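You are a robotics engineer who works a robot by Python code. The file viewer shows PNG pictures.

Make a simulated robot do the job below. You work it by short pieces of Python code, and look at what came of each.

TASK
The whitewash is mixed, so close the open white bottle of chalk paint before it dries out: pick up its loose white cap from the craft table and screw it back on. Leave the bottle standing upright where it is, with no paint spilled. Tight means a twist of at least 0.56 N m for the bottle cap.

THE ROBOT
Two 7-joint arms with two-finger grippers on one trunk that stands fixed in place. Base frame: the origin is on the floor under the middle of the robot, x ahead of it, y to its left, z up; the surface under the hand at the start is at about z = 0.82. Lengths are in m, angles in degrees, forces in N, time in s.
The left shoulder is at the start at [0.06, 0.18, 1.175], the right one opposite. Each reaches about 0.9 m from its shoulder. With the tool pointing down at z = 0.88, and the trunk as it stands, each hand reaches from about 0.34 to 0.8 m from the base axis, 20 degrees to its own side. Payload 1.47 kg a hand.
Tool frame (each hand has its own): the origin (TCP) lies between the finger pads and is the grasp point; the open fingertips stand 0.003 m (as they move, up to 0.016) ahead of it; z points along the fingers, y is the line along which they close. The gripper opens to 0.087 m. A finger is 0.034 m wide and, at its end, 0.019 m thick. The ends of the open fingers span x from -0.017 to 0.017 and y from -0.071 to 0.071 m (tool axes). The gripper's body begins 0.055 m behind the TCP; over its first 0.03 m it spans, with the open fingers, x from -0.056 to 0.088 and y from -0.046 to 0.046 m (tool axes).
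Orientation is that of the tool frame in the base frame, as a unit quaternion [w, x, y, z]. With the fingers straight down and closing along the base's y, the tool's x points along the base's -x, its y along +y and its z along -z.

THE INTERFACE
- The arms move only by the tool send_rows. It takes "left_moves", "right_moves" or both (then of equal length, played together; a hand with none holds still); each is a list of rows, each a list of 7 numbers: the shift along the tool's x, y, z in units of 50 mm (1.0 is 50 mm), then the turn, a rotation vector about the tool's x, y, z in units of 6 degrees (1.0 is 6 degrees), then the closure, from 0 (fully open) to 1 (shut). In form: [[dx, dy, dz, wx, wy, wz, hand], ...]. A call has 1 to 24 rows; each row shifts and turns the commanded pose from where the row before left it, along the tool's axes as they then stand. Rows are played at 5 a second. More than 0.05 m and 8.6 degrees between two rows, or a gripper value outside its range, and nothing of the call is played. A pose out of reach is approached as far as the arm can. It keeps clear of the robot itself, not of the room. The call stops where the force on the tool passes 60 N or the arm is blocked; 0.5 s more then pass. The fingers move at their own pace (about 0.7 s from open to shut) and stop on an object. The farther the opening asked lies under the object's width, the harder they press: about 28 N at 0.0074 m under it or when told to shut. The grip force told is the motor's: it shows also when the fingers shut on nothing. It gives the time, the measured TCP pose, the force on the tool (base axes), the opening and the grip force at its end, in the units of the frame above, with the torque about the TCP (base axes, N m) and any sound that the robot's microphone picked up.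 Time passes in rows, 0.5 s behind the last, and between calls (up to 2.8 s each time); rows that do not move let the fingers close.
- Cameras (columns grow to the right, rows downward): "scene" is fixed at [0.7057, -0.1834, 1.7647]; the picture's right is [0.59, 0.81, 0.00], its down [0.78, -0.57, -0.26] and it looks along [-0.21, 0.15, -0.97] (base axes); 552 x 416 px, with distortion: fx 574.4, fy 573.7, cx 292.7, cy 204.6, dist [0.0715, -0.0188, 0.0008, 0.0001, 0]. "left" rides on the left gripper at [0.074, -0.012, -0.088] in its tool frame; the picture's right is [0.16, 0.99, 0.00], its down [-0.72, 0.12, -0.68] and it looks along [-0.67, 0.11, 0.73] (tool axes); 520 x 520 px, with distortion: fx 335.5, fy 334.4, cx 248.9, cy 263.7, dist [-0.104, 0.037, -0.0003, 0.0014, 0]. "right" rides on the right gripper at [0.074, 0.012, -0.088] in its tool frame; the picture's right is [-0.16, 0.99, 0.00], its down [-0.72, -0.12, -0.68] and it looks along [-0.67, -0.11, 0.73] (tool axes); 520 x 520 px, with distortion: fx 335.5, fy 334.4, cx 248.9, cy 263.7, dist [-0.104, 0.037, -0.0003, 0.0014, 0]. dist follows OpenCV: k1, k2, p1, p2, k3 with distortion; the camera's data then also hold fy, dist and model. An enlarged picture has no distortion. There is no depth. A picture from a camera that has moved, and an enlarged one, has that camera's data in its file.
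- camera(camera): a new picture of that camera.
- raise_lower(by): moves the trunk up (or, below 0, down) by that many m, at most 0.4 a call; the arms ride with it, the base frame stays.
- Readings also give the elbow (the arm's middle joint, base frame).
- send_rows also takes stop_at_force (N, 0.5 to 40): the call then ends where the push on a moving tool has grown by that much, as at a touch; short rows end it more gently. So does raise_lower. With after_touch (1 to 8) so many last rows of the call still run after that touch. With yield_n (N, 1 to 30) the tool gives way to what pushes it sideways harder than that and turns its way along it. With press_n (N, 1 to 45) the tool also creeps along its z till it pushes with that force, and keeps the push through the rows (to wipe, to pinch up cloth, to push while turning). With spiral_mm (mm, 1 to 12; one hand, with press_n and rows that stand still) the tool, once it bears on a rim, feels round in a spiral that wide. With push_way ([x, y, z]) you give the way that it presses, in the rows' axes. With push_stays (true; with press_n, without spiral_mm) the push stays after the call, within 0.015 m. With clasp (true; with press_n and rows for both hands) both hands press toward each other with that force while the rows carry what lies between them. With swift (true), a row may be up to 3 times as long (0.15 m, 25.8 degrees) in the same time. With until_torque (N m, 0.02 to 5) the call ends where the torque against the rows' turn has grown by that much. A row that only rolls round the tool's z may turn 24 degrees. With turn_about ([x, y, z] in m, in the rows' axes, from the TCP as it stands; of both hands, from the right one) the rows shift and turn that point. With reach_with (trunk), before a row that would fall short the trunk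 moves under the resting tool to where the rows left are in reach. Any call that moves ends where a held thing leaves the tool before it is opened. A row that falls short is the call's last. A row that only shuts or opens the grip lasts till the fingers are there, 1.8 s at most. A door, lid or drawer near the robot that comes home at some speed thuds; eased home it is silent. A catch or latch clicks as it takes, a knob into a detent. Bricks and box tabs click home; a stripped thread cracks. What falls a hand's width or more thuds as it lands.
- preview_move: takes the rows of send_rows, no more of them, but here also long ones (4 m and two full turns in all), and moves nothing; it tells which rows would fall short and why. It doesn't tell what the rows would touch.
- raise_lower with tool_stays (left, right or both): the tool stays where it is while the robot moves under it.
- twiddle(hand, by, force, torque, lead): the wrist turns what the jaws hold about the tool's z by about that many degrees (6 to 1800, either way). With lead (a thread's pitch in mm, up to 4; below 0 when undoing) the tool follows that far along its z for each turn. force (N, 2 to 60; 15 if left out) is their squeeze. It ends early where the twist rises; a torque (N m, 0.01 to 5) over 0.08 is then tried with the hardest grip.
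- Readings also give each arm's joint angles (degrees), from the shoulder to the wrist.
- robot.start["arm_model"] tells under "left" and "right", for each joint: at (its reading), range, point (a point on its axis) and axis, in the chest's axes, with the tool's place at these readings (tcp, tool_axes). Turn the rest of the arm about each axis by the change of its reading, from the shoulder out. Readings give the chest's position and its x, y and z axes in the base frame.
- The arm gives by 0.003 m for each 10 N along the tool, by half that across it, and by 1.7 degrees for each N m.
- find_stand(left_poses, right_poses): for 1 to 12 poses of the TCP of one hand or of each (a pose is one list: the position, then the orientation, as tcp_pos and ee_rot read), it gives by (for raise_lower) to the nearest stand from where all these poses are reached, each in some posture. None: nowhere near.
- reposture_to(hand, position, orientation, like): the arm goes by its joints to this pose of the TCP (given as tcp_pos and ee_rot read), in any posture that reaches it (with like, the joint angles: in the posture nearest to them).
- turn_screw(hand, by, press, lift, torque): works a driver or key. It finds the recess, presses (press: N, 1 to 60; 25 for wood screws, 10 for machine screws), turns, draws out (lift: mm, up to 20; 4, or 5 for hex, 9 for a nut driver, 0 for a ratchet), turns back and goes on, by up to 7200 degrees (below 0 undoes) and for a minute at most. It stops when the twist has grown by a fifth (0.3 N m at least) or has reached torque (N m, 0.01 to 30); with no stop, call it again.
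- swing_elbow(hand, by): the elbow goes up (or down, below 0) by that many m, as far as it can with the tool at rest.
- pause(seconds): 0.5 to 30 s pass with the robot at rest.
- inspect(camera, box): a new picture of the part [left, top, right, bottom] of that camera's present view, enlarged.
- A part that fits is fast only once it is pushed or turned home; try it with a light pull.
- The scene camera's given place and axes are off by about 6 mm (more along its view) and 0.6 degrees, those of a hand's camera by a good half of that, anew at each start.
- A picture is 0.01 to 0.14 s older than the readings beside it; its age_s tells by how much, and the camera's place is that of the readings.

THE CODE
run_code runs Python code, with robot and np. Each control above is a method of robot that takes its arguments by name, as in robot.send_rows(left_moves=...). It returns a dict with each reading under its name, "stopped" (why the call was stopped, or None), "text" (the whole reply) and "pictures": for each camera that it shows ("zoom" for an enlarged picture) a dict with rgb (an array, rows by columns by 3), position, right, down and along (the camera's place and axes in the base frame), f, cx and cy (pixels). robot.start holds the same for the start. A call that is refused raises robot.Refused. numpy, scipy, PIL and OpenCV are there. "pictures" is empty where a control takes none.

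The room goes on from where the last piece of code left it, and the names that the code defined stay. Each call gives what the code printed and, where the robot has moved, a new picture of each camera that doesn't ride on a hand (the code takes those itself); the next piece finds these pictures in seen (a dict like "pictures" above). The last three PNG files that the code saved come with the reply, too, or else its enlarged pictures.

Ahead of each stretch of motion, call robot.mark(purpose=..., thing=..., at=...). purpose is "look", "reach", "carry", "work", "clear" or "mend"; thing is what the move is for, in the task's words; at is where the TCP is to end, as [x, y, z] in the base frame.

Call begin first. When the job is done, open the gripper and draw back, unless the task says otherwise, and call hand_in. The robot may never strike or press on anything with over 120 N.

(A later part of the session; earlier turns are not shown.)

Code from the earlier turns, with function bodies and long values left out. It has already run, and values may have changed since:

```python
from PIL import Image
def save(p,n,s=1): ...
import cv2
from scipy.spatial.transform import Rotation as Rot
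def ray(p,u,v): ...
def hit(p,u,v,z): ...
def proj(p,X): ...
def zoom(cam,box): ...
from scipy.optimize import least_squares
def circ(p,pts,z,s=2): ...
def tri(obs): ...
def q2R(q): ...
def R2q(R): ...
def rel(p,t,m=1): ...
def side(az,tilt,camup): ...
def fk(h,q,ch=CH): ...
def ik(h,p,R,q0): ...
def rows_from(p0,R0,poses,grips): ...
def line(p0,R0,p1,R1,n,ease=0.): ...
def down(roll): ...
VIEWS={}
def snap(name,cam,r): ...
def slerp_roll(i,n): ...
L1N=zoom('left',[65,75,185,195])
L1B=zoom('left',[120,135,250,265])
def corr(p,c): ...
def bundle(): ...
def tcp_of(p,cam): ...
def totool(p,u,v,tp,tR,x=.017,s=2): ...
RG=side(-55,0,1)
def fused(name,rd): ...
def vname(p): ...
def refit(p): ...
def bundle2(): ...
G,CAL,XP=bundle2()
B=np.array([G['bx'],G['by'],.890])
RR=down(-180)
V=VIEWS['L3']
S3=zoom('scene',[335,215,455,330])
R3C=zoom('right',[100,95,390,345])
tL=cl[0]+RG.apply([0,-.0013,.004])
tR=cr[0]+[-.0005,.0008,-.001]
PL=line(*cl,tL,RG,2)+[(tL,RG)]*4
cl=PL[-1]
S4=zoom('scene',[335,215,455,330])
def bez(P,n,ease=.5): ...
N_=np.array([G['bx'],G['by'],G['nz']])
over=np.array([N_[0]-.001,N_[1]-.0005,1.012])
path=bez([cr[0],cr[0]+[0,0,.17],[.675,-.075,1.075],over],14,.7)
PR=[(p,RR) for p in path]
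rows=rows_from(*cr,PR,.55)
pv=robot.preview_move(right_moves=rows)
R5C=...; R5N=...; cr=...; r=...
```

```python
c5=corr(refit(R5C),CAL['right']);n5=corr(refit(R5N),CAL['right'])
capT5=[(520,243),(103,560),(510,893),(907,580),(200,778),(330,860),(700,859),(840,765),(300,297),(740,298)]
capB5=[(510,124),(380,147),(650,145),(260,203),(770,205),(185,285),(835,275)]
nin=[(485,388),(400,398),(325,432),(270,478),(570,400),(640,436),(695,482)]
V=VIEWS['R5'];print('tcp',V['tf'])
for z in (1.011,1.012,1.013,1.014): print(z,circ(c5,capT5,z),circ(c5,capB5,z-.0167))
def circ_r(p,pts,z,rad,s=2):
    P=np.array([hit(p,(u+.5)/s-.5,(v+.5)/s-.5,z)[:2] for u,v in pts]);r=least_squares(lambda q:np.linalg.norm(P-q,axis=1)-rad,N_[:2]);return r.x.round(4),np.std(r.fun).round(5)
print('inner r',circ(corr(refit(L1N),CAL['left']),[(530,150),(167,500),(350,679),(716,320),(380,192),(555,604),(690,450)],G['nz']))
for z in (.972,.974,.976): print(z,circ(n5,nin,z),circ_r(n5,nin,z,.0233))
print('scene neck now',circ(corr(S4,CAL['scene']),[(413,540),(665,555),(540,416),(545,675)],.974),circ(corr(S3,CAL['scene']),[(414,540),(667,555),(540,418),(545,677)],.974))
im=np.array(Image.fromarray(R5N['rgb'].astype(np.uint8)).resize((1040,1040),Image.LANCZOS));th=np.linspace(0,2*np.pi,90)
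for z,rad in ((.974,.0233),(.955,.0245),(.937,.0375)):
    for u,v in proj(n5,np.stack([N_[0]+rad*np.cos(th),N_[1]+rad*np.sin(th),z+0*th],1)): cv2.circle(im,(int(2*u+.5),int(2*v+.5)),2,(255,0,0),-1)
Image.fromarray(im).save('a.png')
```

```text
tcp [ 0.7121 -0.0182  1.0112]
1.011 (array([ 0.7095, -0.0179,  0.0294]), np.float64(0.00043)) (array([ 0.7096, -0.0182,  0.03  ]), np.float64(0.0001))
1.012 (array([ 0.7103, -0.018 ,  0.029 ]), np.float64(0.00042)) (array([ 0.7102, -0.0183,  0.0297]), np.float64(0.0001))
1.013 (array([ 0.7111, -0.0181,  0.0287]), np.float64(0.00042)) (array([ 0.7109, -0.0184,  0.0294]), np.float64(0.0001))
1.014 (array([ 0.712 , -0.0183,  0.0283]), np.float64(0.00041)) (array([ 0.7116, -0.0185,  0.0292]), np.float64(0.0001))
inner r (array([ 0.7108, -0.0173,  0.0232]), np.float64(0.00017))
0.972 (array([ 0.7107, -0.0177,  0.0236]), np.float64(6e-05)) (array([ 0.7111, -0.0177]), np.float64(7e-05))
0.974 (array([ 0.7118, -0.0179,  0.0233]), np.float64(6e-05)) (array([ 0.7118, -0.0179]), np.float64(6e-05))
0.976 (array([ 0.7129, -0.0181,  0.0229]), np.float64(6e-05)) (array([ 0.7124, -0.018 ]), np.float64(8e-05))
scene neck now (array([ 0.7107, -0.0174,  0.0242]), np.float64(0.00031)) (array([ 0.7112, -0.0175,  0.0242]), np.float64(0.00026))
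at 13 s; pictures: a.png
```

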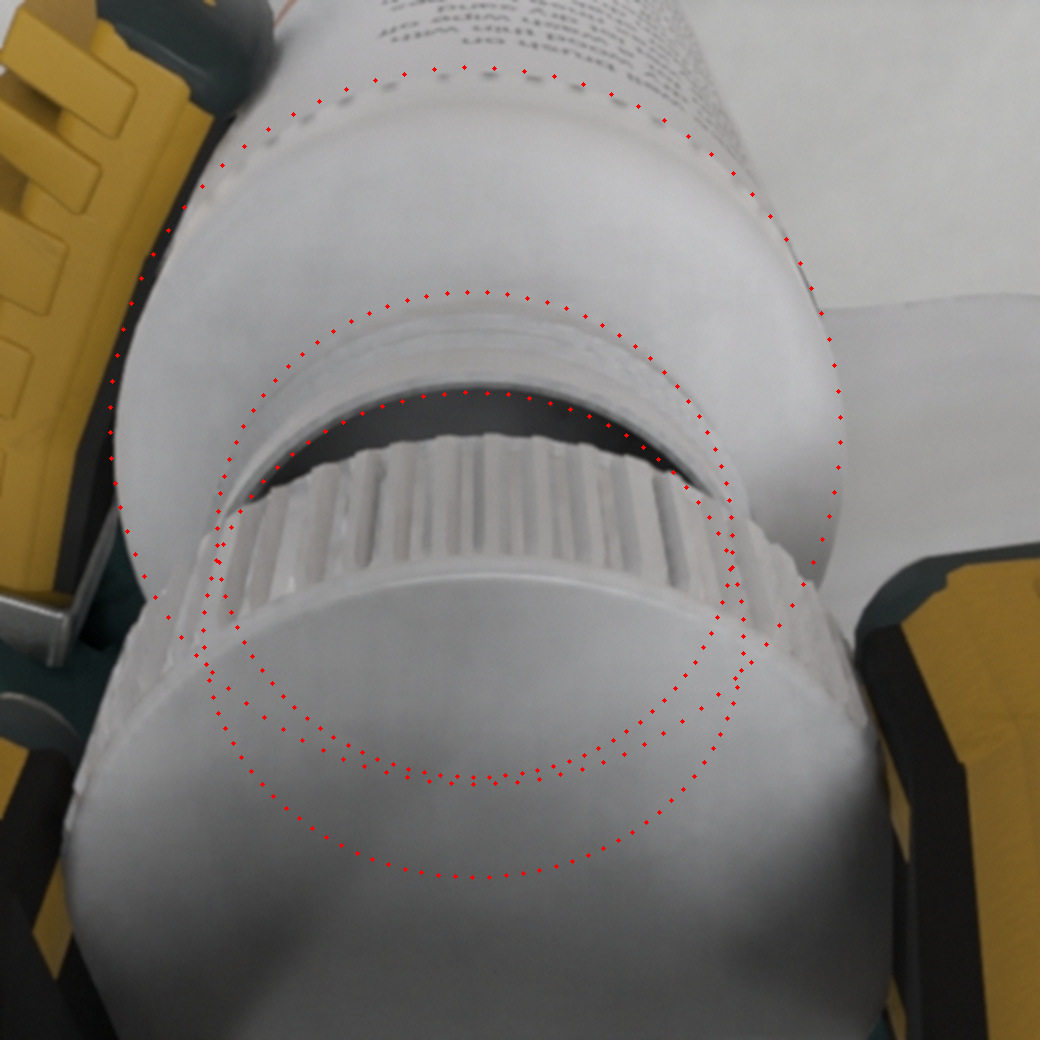

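```python
t0=cr[0]+[0,.0005,0]
zs=[1.007,1.002,.997,.993,.989,.986,.984,.982,.980,.978,.976,.974,.972]
PR=[(np.array([t0[0],t0[1],z]),RR) for z in zs]
r=robot.send_rows(right_moves=rows_from(*cr,PR,.55),stop_at_force=4);print(r['text']);r6=r
save(snap('R6','right',r),'r.png',1.6);save(snap('L6','left',r),'l.png',1.6);print(fused('R6',r)[0])
```

```text
clock: 16.4
left_tcp_pos: [0.7072, -0.0099, 0.8903]
left_ee_rot: [0.328, 0.627, -0.326, 0.627]
left_wrist_force: [1.3, -0.1, -0.7]
left_moment: [0.03, 0.06, -0.02]
left_gripper_width: 0.0649
left_gripper_force: 27.4
left_joint angles: [29.7, 90.0, 36.6, 72.7, 78.3, 37.6, 9.9]
left_elbow: [0.3844, 0.3203, 1.0907]
right_tcp_pos: [0.7134, -0.0166, 0.9775]
right_ee_rot: [0.001, 1.0, 0.0, -0.001]
right_wrist_force: [-0.4, -0.4, 0.3]
right_moment: [-0.06, -0.01, -0.02]
right_gripper_width: 0.0543
right_gripper_force: 26.8
right_joint angles: [-4.0, 74.6, 24.1, 46.9, -45.7, 72.0, -148.8]
right_elbow: [0.4147, -0.1639, 1.2498]
right joints allow a turn about the tool's z of: [350.0, -20.0]
trunk travel left (down, up): [-0.174, 0.056]
chest position: [0.0305, -0.0005, 1.1756]
chest axes: [[1.0, 0.0, 0.0], [0.0, 1.0, 0.0], [0.0, 0.0, 1.0]]
stopped in row 13 (right hand): the force on the tool changed by as much as was asked; the commanded pose now lies on the row's line, as far along as the tool got
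[ 0.7125 -0.0172  0.9773]
at 16 s; pictures: scene, r.png, l.png
```

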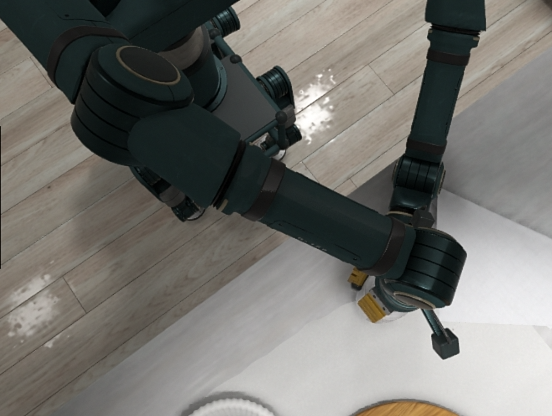

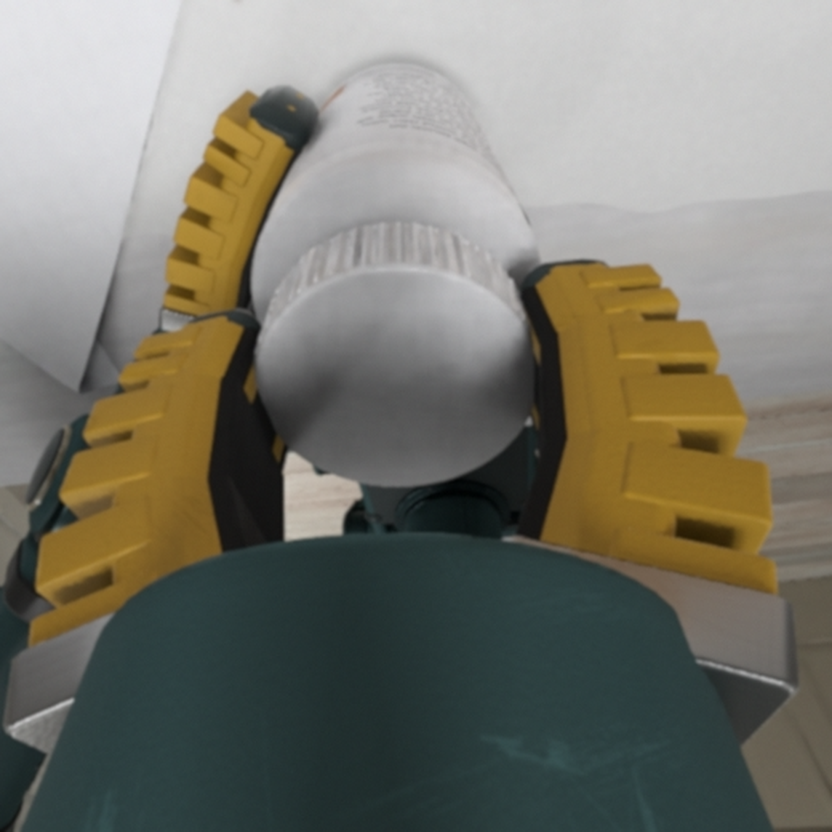

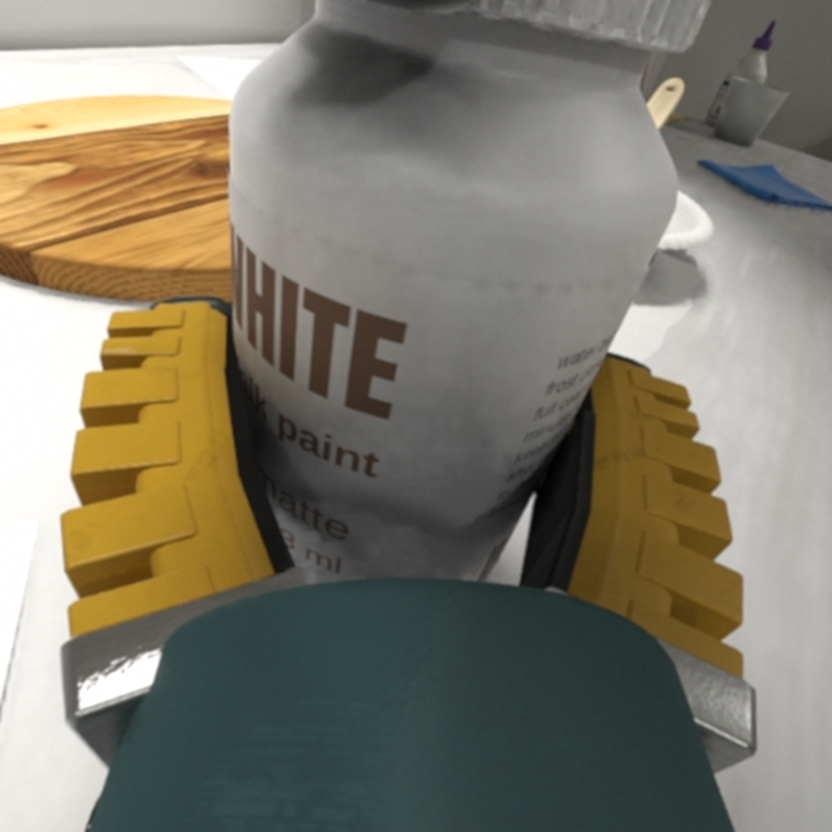

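```python
L6Z=zoom('left',[180,0,460,280])
robot.mark(purpose='work',thing='white cap',at=[.712,-.0175,.974])
rows=[[0,0,0,0,0,w,.55] for w in [1,1.5]+[2.25]*17]
r=robot.send_rows(right_moves=rows,press_n=6,until_torque=.3);print(r['text']);r7=r
def roll(r): 
    e=(RR.inv()*q2R(r['right_ee_rot'])).as_matrix();return np.degrees(np.arctan2(e[1,0],e[0,0]))%360
print('roll',roll(r))
save(snap('R7','right',r),'r.png',1.6);save(snap('L7','left',r),'l.png',1.6);print(fused('R7',r)[0])
```

```text
clock: 20.6
left_tcp_pos: [0.7073, -0.0099, 0.8902]
left_ee_rot: [0.328, 0.627, -0.326, 0.627]
left_wrist_force: [2.6, -0.2, -1.6]
left_moment: [-0.01, 0.03, -0.02]
left_gripper_width: 0.0649
left_gripper_force: 27.2
left_joint angles: [29.6, 90.1, 36.5, 72.5, 78.1, 37.8, 10.2]
left_elbow: [0.3844, 0.3203, 1.0907]
right_tcp_pos: [0.7112, -0.0161, 0.9738]
right_ee_rot: [0.0, 0.533, 0.846, 0.002]
right_wrist_force: [-0.9, -0.2, 6.2]
right_moment: [0.0, 0.03, 0.08]
right_gripper_width: 0.0545
right_gripper_force: 26.3
right_joint angles: [-19.3, 73.6, -16.6, 47.3, -3.7, 64.5, 80.0]
right_elbow: [0.4061, -0.1017, 1.277]
right joints allow a turn about the tool's z of: [100.0, -270.0]
trunk travel left (down, up): [-0.174, 0.056]
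chest position: [0.0302, -0.0005, 1.1757]
chest axes: [[1.0, 0.0, 0.0003], [0.0, 1.0, 0.0], [-0.0003, 0.0, 1.0]]
roll 244.4235879694997
[ 0.7113 -0.0166  0.9742]
at 21 s; pictures: scene, r.png, l.png
```

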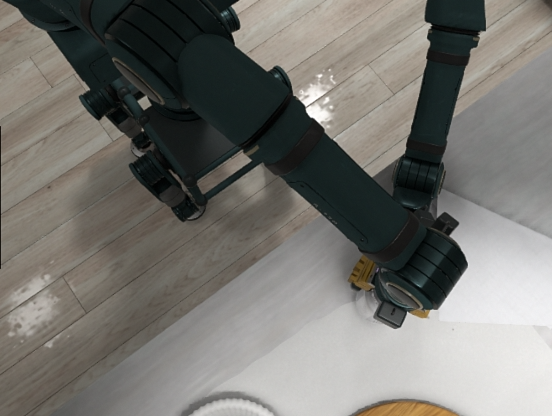

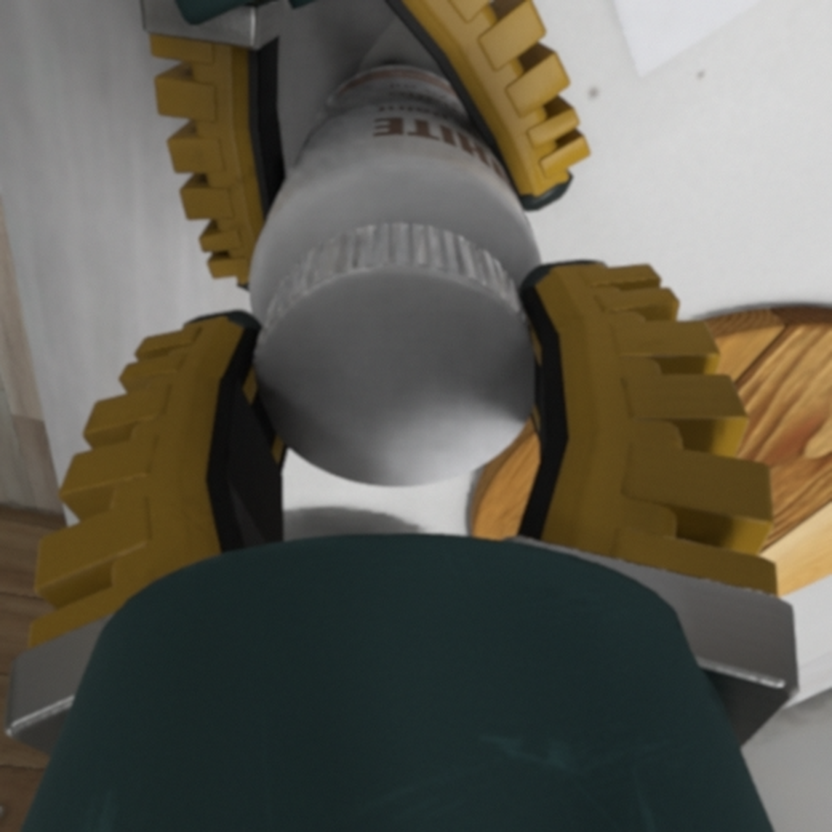

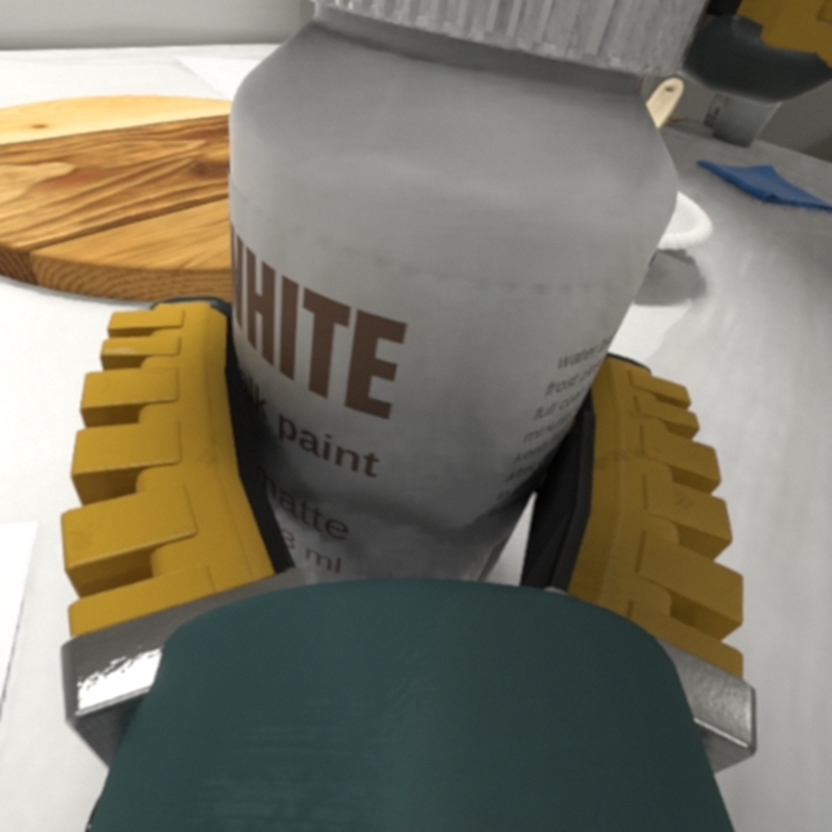

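```python
L7Z=zoom('left',[180,0,460,280]);R7C=zoom('right',[140,115,360,335])
rows=[[0,0,0,0,0,.8,.55]]*20
r=robot.send_rows(right_moves=rows,press_n=6,until_torque=.65);print(r['text']);r8=r
print('roll',roll(r))
save(snap('R8','right',r),'r.png',1.6);save(snap('L8','left',r),'l.png',1.6);print(fused('R8',r)[0])
```

```text
clock: 25.1
left_tcp_pos: [0.7072, -0.0098, 0.8902]
left_ee_rot: [0.33, 0.626, -0.328, 0.626]
left_wrist_force: [3.0, 0.4, 0.3]
left_moment: [-0.04, 0.0, -0.31]
left_gripper_width: 0.0649
left_gripper_force: 27.7
left_joint angles: [29.3, 90.0, 36.0, 72.1, 77.5, 38.3, 11.2]
left_elbow: [0.3862, 0.3213, 1.0906]
right_tcp_pos: [0.7106, -0.0171, 0.9737]
right_ee_rot: [0.001, 0.985, 0.174, 0.002]
right_wrist_force: [-1.5, 0.1, 5.6]
right_moment: [-0.02, 0.08, 0.39]
right_gripper_width: 0.0545
right_gripper_force: 26.1
right_joint angles: [-25.4, 76.5, -33.9, 47.3, 14.9, 65.1, 167.8]
right_elbow: [0.3934, -0.0715, 1.2723]
right joints allow a turn about the tool's z of: [10.0, -360.0]
trunk travel left (down, up): [-0.174, 0.056]
chest position: [0.0303, -0.0005, 1.1757]
chest axes: [[1.0, 0.0, 0.0002], [0.0, 1.0, 0.0], [-0.0002, 0.0, 1.0]]
roll 339.96385698563626
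[ 0.7118 -0.0171  0.9736]
at 25 s; pictures: scene, r.png, l.png
```

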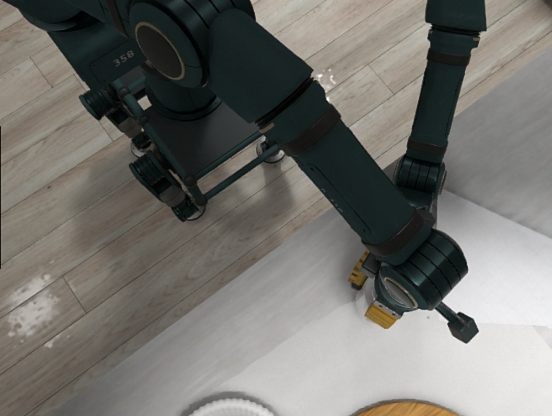

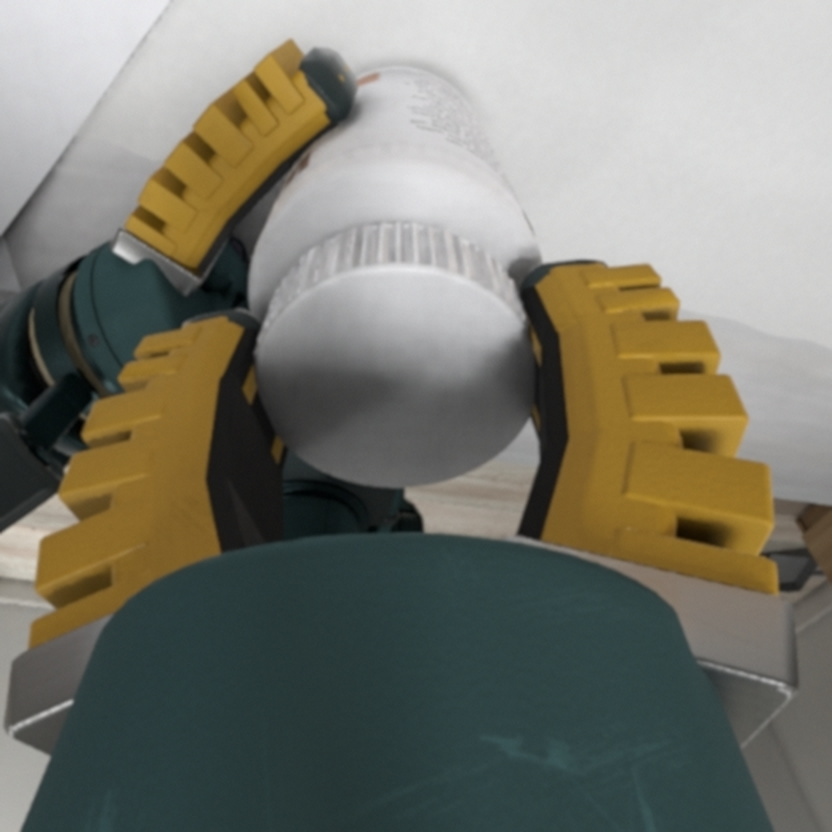

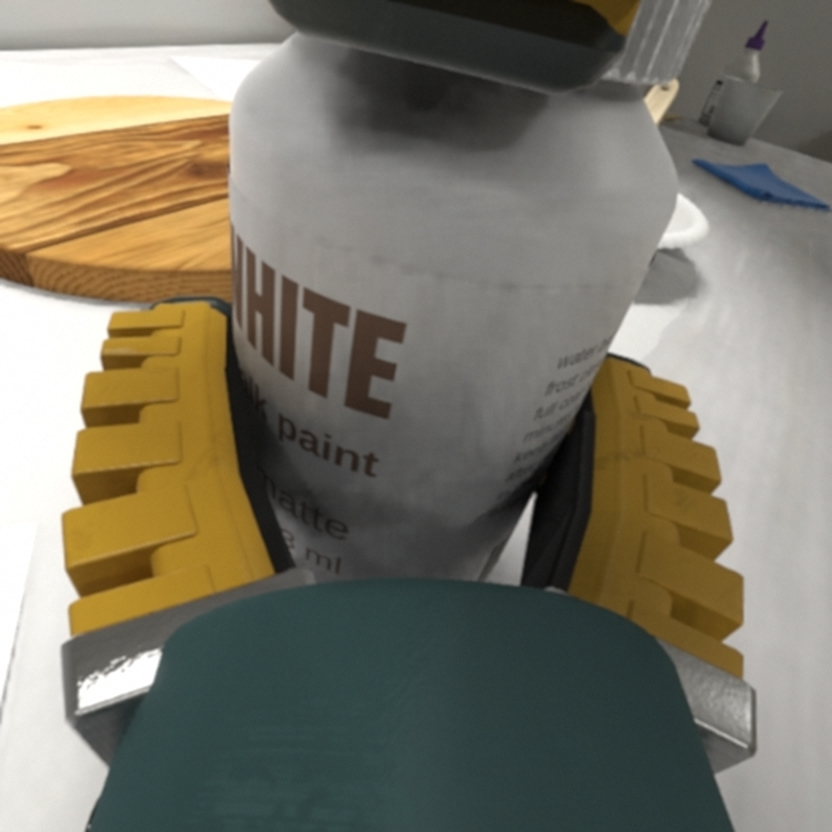

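```python
print(robot.preview_move(right_moves=[[0,0,0,0,0,1/3,.55]]*16)['text'])
L8Z=zoom('left',[180,0,460,280]);R8C=zoom('right',[140,115,360,335])
Image.fromarray(np.vstack([np.hstack([R5C['rgb'],R7C['rgb'],R8C['rgb']]),np.hstack([L6Z['rgb'],L7Z['rgb'],L8Z['rgb']])]).astype(np.uint8)).save('a.png')
```

```text
every row is in reach
at 25 s; pictures: scene, a.png
```

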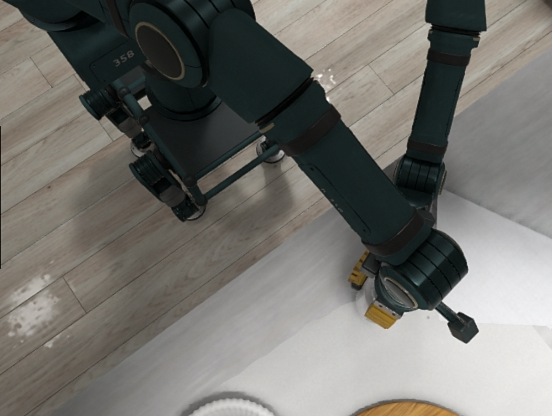

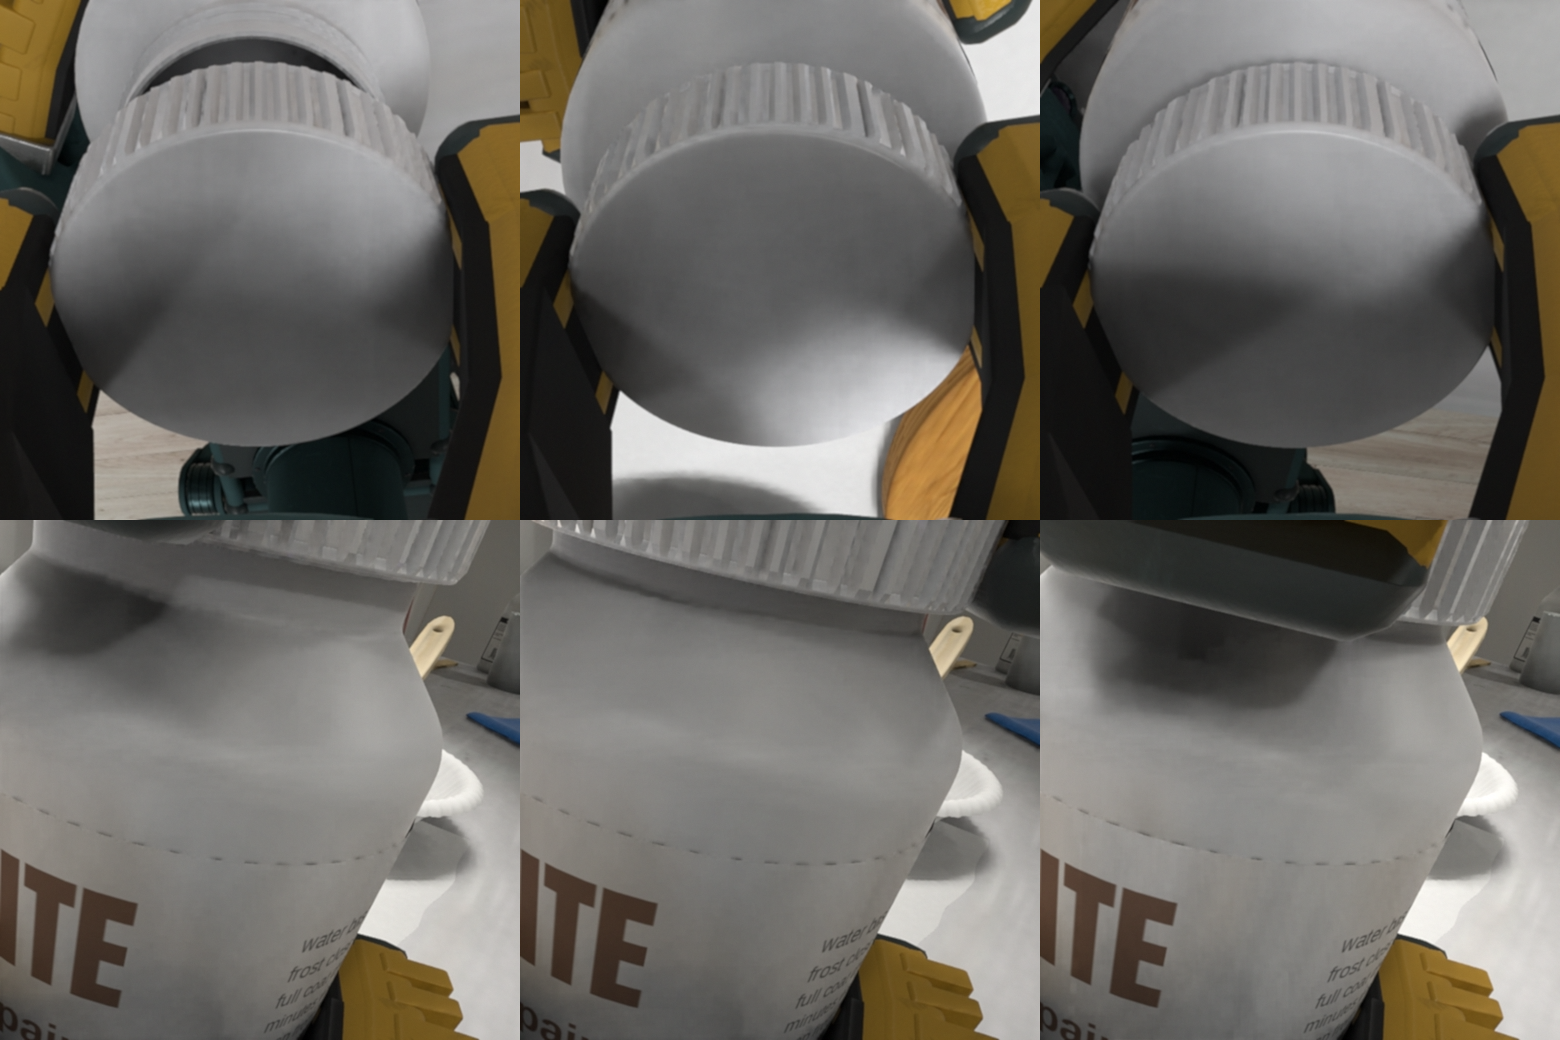

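```python
r=robot.send_rows(right_moves=[[0,0,0,0,0,1/3,.55]]*12,press_n=6,until_torque=.33);print(r['text']);r9=r
print('roll',roll(r))
save(snap('R9','right',r),'r.png',1.6);save(snap('L9','left',r),'l.png',1.6);print(fused('R9',r)[0])
```

```text
clock: 28.8
left_tcp_pos: [0.7033, -0.0059, 0.8891]
left_ee_rot: [0.332, 0.624, -0.329, 0.626]
left_wrist_force: [-6.9, 7.7, 1.0]
left_moment: [-0.12, -0.12, -0.55]
left_gripper_width: 0.0568
left_gripper_force: 22.6
left_joint angles: [29.8, 89.7, 35.9, 72.8, 77.3, 38.5, 11.1]
left_elbow: [0.3868, 0.3207, 1.0929]
right_tcp_pos: [0.7128, -0.0213, 0.9734]
right_ee_rot: [0.007, 1.0, -0.023, 0.004]
right_wrist_force: [5.4, -7.3, 6.5]
right_moment: [-0.25, -0.04, 0.47]
right_gripper_width: 0.0545
right_gripper_force: 25.6
right_joint angles: [-35.4, 96.8, -92.1, 46.9, 75.9, 82.6, 172.9]
right_elbow: [0.3762, 0.0015, 1.1966]
right hand out of reach, approached as far as the arm can: row 12 (row 12: joint 7 at its end (1 is at the shoulder); short by 0.0 m and 1.0 degrees)
right joints allow a turn about the tool's z of: [0.0, -340.0]
trunk travel left (down, up): [-0.174, 0.056]
chest position: [0.0285, -0.0008, 1.1754]
chest axes: [[1.0, 0.0, 0.0007], [0.0, 1.0, 0.0], [-0.0007, 0.0, 1.0]]
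roll 2.6318510006381635
[ 0.7129 -0.0212  0.9735]
at 29 s; pictures: scene, r.png, l.png
```

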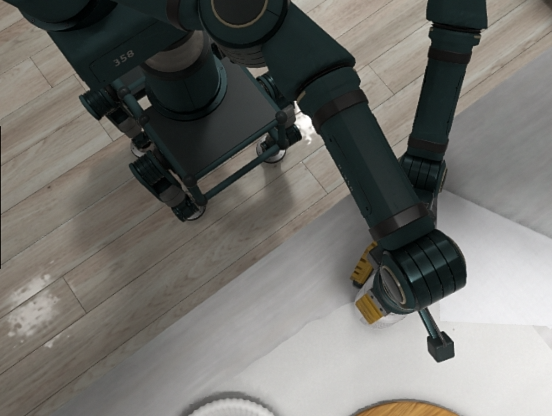

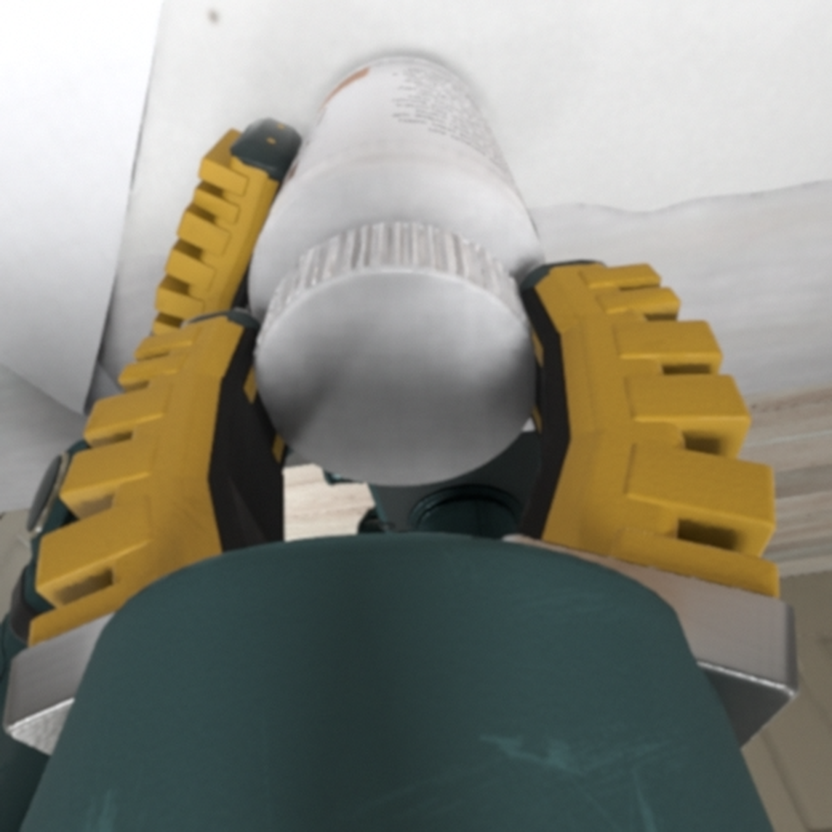

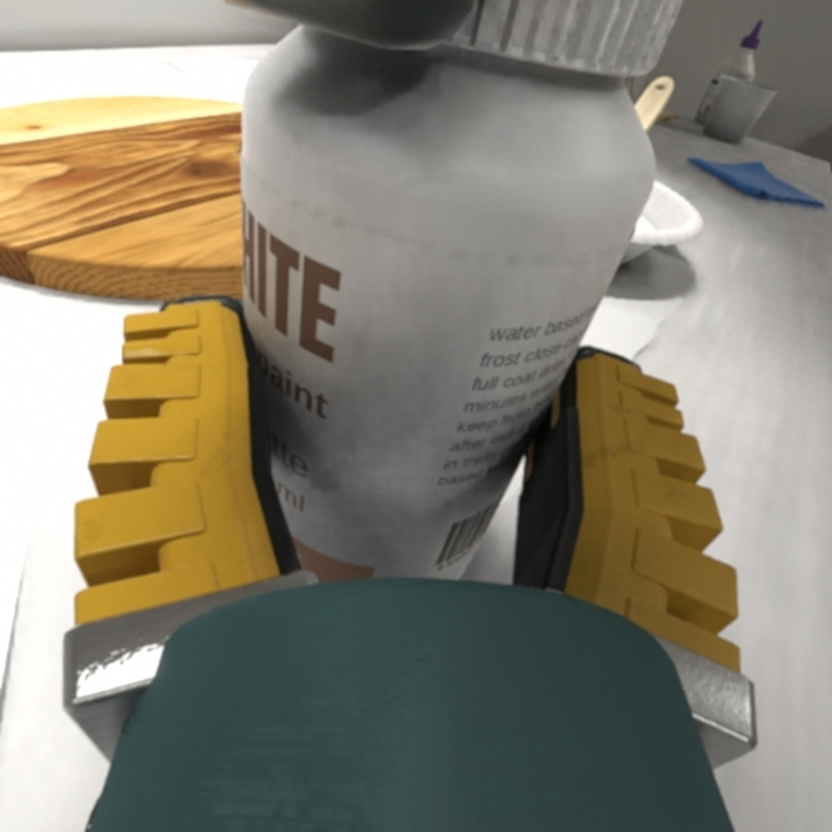

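```python
L9Z=zoom('left',[130,120,390,380]);R9C=zoom('right',[140,115,360,335]);R9B=zoom('right',[150,15,350,215])
save(L9Z,'a.png',2);save(R9B,'b.png',2)
Image.fromarray(np.vstack([R5C['rgb'][40:240],R8C['rgb'][40:240],R9C['rgb'][40:240]]).astype(np.uint8)).resize((1040,1200),Image.LANCZOS).save('c.png')
fused('L9',r9);fused('L8',r8)
for nm,h,P in (('L4','left',[(290,570),(257,480),(238,385),(236,312),(549,590),(572,503),(578,420)]),('R4','right',[(238,548),(225,478),(240,382),(257,328),(521,535),(541,440),(536,335),(522,290)])):
    V=VIEWS[nm];c=corr(V['full'],CAL[h]);print(h,np.array([totool(c,*uv,V['t0'],V['R0'],s=1.6) for uv in P]))
```

```text
left [[ 0.017  -0.0168 -0.0504]
 [ 0.017  -0.0236 -0.0363]
 [ 0.017  -0.0307 -0.016 ]
 [ 0.017  -0.0361  0.0063]
 [ 0.017   0.0178 -0.0502]
 [ 0.017   0.0249 -0.0344]
 [ 0.017   0.0311 -0.0141]]
right [[ 0.017  -0.0166 -0.0487]
 [ 0.017  -0.0212 -0.0367]
 [ 0.017  -0.024  -0.0147]
 [ 0.017  -0.0244  0.0022]
 [ 0.017   0.0171 -0.0505]
 [ 0.017   0.022  -0.0362]
 [ 0.017   0.0258 -0.0127]
 [ 0.017   0.0261  0.002 ]]
at 29 s; pictures: a.png, b.png, c.png
```

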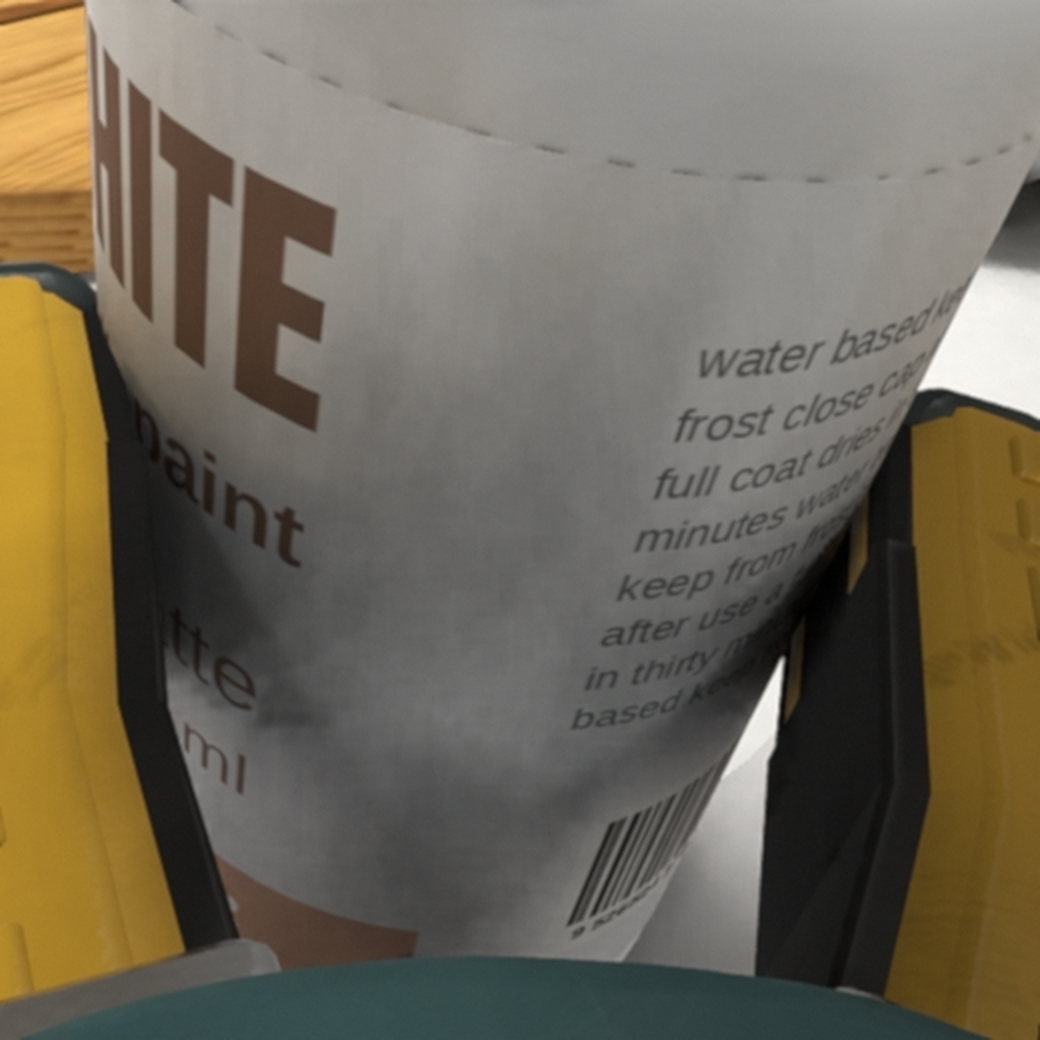

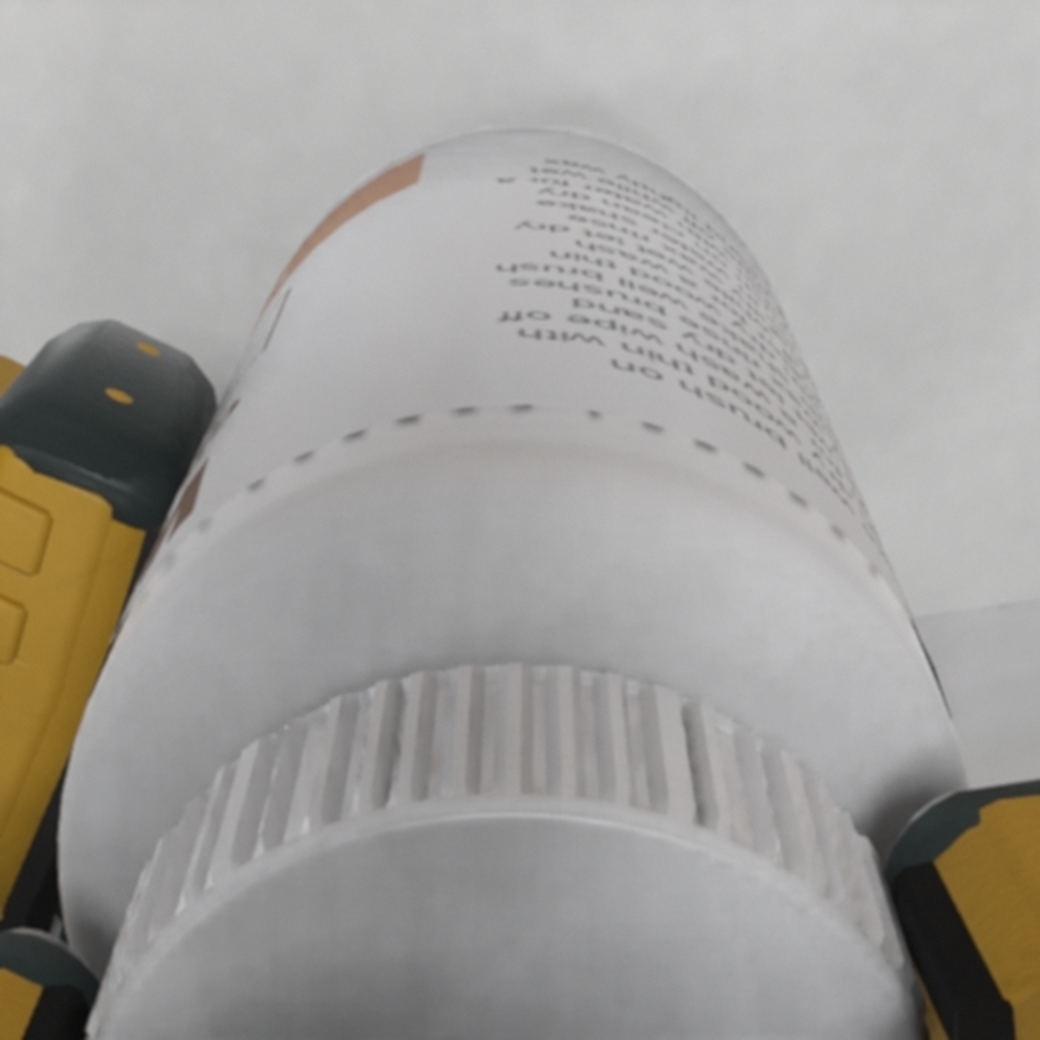

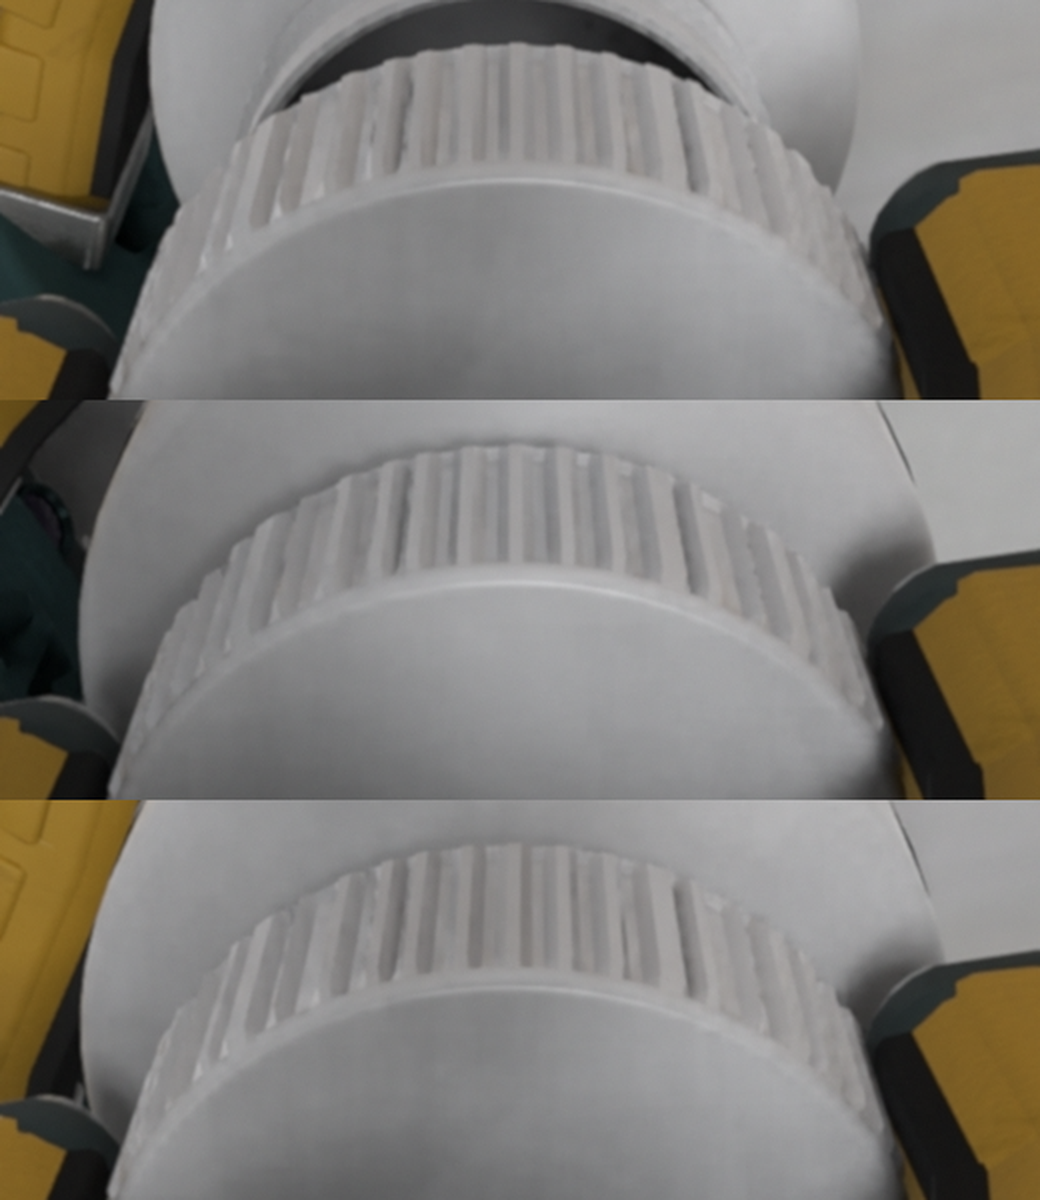

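```python
def oncyl(p,u,v,R=.038):
    o,d=ray(p,u/2-.25,v/2-.25);oc=o[:2]-N_[:2];a=d[:2]@d[:2];b=oc@d[:2];c=oc@oc-R*R
    return o+d*(-b-np.sqrt(b*b-a*c))/a-[N_[0],N_[1],.8205]
c1=corr(refit(L1B),CAL['left'])
LAB={k:oncyl(c1,*uv) for k,uv in dict(Et=(370,516),Eb=(456,601),w=(582,343),b=(733,545),bt=(813,548),bb=(864,620),o=(795,735),l=(612,797),Etl=(304,546)).items()}
def bpose(p,obs,top=None,s=2):
    c=corr(refit(p),CAL['left'])
    def f(x):
        R=Rot.from_rotvec([x[2],x[3],0])*Rot.from_rotvec([0,0,x[4]]);t=np.array([x[0],x[1],.8205+x[5]])
        e=[(proj(c,R.apply(LAB[k])+t)[0]+.5)*s-.5-uv for k,uv in obs.items()]
        ex=[] if top is None else list(((R.apply([0,0,.153])+t)[:2]-top[:2])/.0003)
        return np.r_[np.ravel(e),x[5]/.0005,ex]
    s_=least_squares(f,[N_[0],N_[1],0,0,0,0],x_scale=.001);x=s_.x
    R=Rot.from_rotvec([x[2],x[3],0]);mid=R.apply([0,0,.07])+[x[0],x[1],.8205]
    print('base',x[:2],'tilt',np.degrees(x[2:4]),'yaw',np.degrees(x[4]),'dz',x[5],'rms',np.std(s_.fun),'mid',mid);return mid
m=bpose(L9Z,dict(Et=(337,209),Eb=(316,433),w=(699,349),b=(571,730),bt=(611,824),bb=(568,926),o=(418,932),l=(241,794),Etl=(245,165)),VIEWS['R9']['tf'])
V=VIEWS['L9'];print(V['Rf'].inv().apply(m-V['tf']))
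m=bpose(VIEWS['L8']['full'],dict(Et=(407,323),Eb=(389,420),w=(560,352),Etl=(356,311),l=(338,574)),VIEWS['R8']['tf'],1.6)
V=VIEWS['L8'];print(V['Rf'].inv().apply(m-V['tf']))
```

```text
base [ 0.7144 -0.0273] tilt [-1.8377 -0.6919] yaw -18.091659560923766 dz -0.0006704485626899694 rms 2.894116536966687 mid [ 0.7136 -0.025   0.8905]
[0.0015 0.0015 0.0207]
Traceback (most recent call last):
  File "code25", line 19, in <module>
    m=bpose(VIEWS['L8']['full'],dict(Et=(407,323),Eb=(389,420),w=(560,352),Etl=(356,311),l=(338,574)),VIEWS['R8']['tf'],1.6)
  File "code25", line 8, in bpose
    c=corr(refit(p),CAL['left'])
           ~~~~~^^^
  File "code13", line 19, in refit
    V=VIEWS[n];D=V['Rf']*V['R0'].inv();q=dict(p);q['position']=V['tf']+D.apply(p['position']-V['t0'])
                 ~^^^^^^
KeyError: 'Rf'
at 29 s; pictures: none, as the robot has not moved
```

```python
def vname(p):
    for n,V in reversed(list(VIEWS.items())):
        if 'Rf' in V and np.allclose(V['full']['position'],p['position'],atol=1e-5): return n
tL=cl[0]+RG.apply([0,0,.014])
robot.mark(purpose='mend',thing='bottle of chalk paint',at=[float(v) for v in tL+[.001,0,0]])
Lz=[0,0,0,0,.002,.003,.003,.003,.002,.001];Lg=[.25,.1,0,0,0,0,0,0,0,0]
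Rz=[0,0,-.002,-.0025,0,0,0,.001,.002,.0015];Rw=[0,-1,-1,-3,-6,-7,-6,-3,-1,0]
r=robot.send_rows(left_moves=[[0,0,z/.05,0,0,0,g] for z,g in zip(Lz,Lg)],right_moves=[[0,0,z/.05,0,0,w/6,.55] for z,w in zip(Rz,Rw)]);print(r['text']);r10=r
cl=(tL,RG);print('roll',roll(r))
save(snap('R10','right',r),'r.png',1.6);save(snap('L10','left',r),'l.png',1.6);print(fused('R10',r)[0],fused('L10',r)[0])
L10Z=zoom('left',[140,130,400,390]);save(L10Z,'a.png',2)
```

```text
clock: 32.8
left_tcp_pos: [0.7149, -0.0214, 0.8888]
left_ee_rot: [0.326, 0.627, -0.325, 0.628]
left_wrist_force: [-0.6, -0.1, 0.8]
left_moment: [0.0, 0.02, 0.0]
left_gripper_width: 0.0872
left_gripper_force: 0.2
left_joint angles: [27.9, 91.1, 36.8, 70.2, 78.2, 37.4, 10.8]
left_elbow: [0.3907, 0.3079, 1.0882]
right_tcp_pos: [0.7113, -0.0174, 0.974]
right_ee_rot: [0.0, 0.977, 0.215, 0.001]
right_wrist_force: [-0.6, 1.8, 5.0]
right_moment: [-0.02, 0.28, -0.04]
right_gripper_width: 0.0545
right_gripper_force: 26.5
right_joint angles: [-35.3, 99.6, -98.9, 47.1, 83.4, 86.0, 144.7]
right_elbow: [0.376, 0.007, 1.1819]
left joints allow a turn about the tool's z of: [250.0, -160.0]
right joints allow a turn about the tool's z of: [20.0, -320.0]
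trunk travel left (down, up): [-0.174, 0.056]
chest position: [0.0288, -0.0007, 1.1755]
chest axes: [[1.0, 0.0, 0.0004], [0.0, 1.0, -0.0001], [-0.0004, 0.0001, 1.0]]
roll 335.17842652826846
[ 0.7114 -0.0175  0.9736] [ 0.7139 -0.0212  0.8896]
at 33 s; pictures: scene, r.png, l.png, a.png
```

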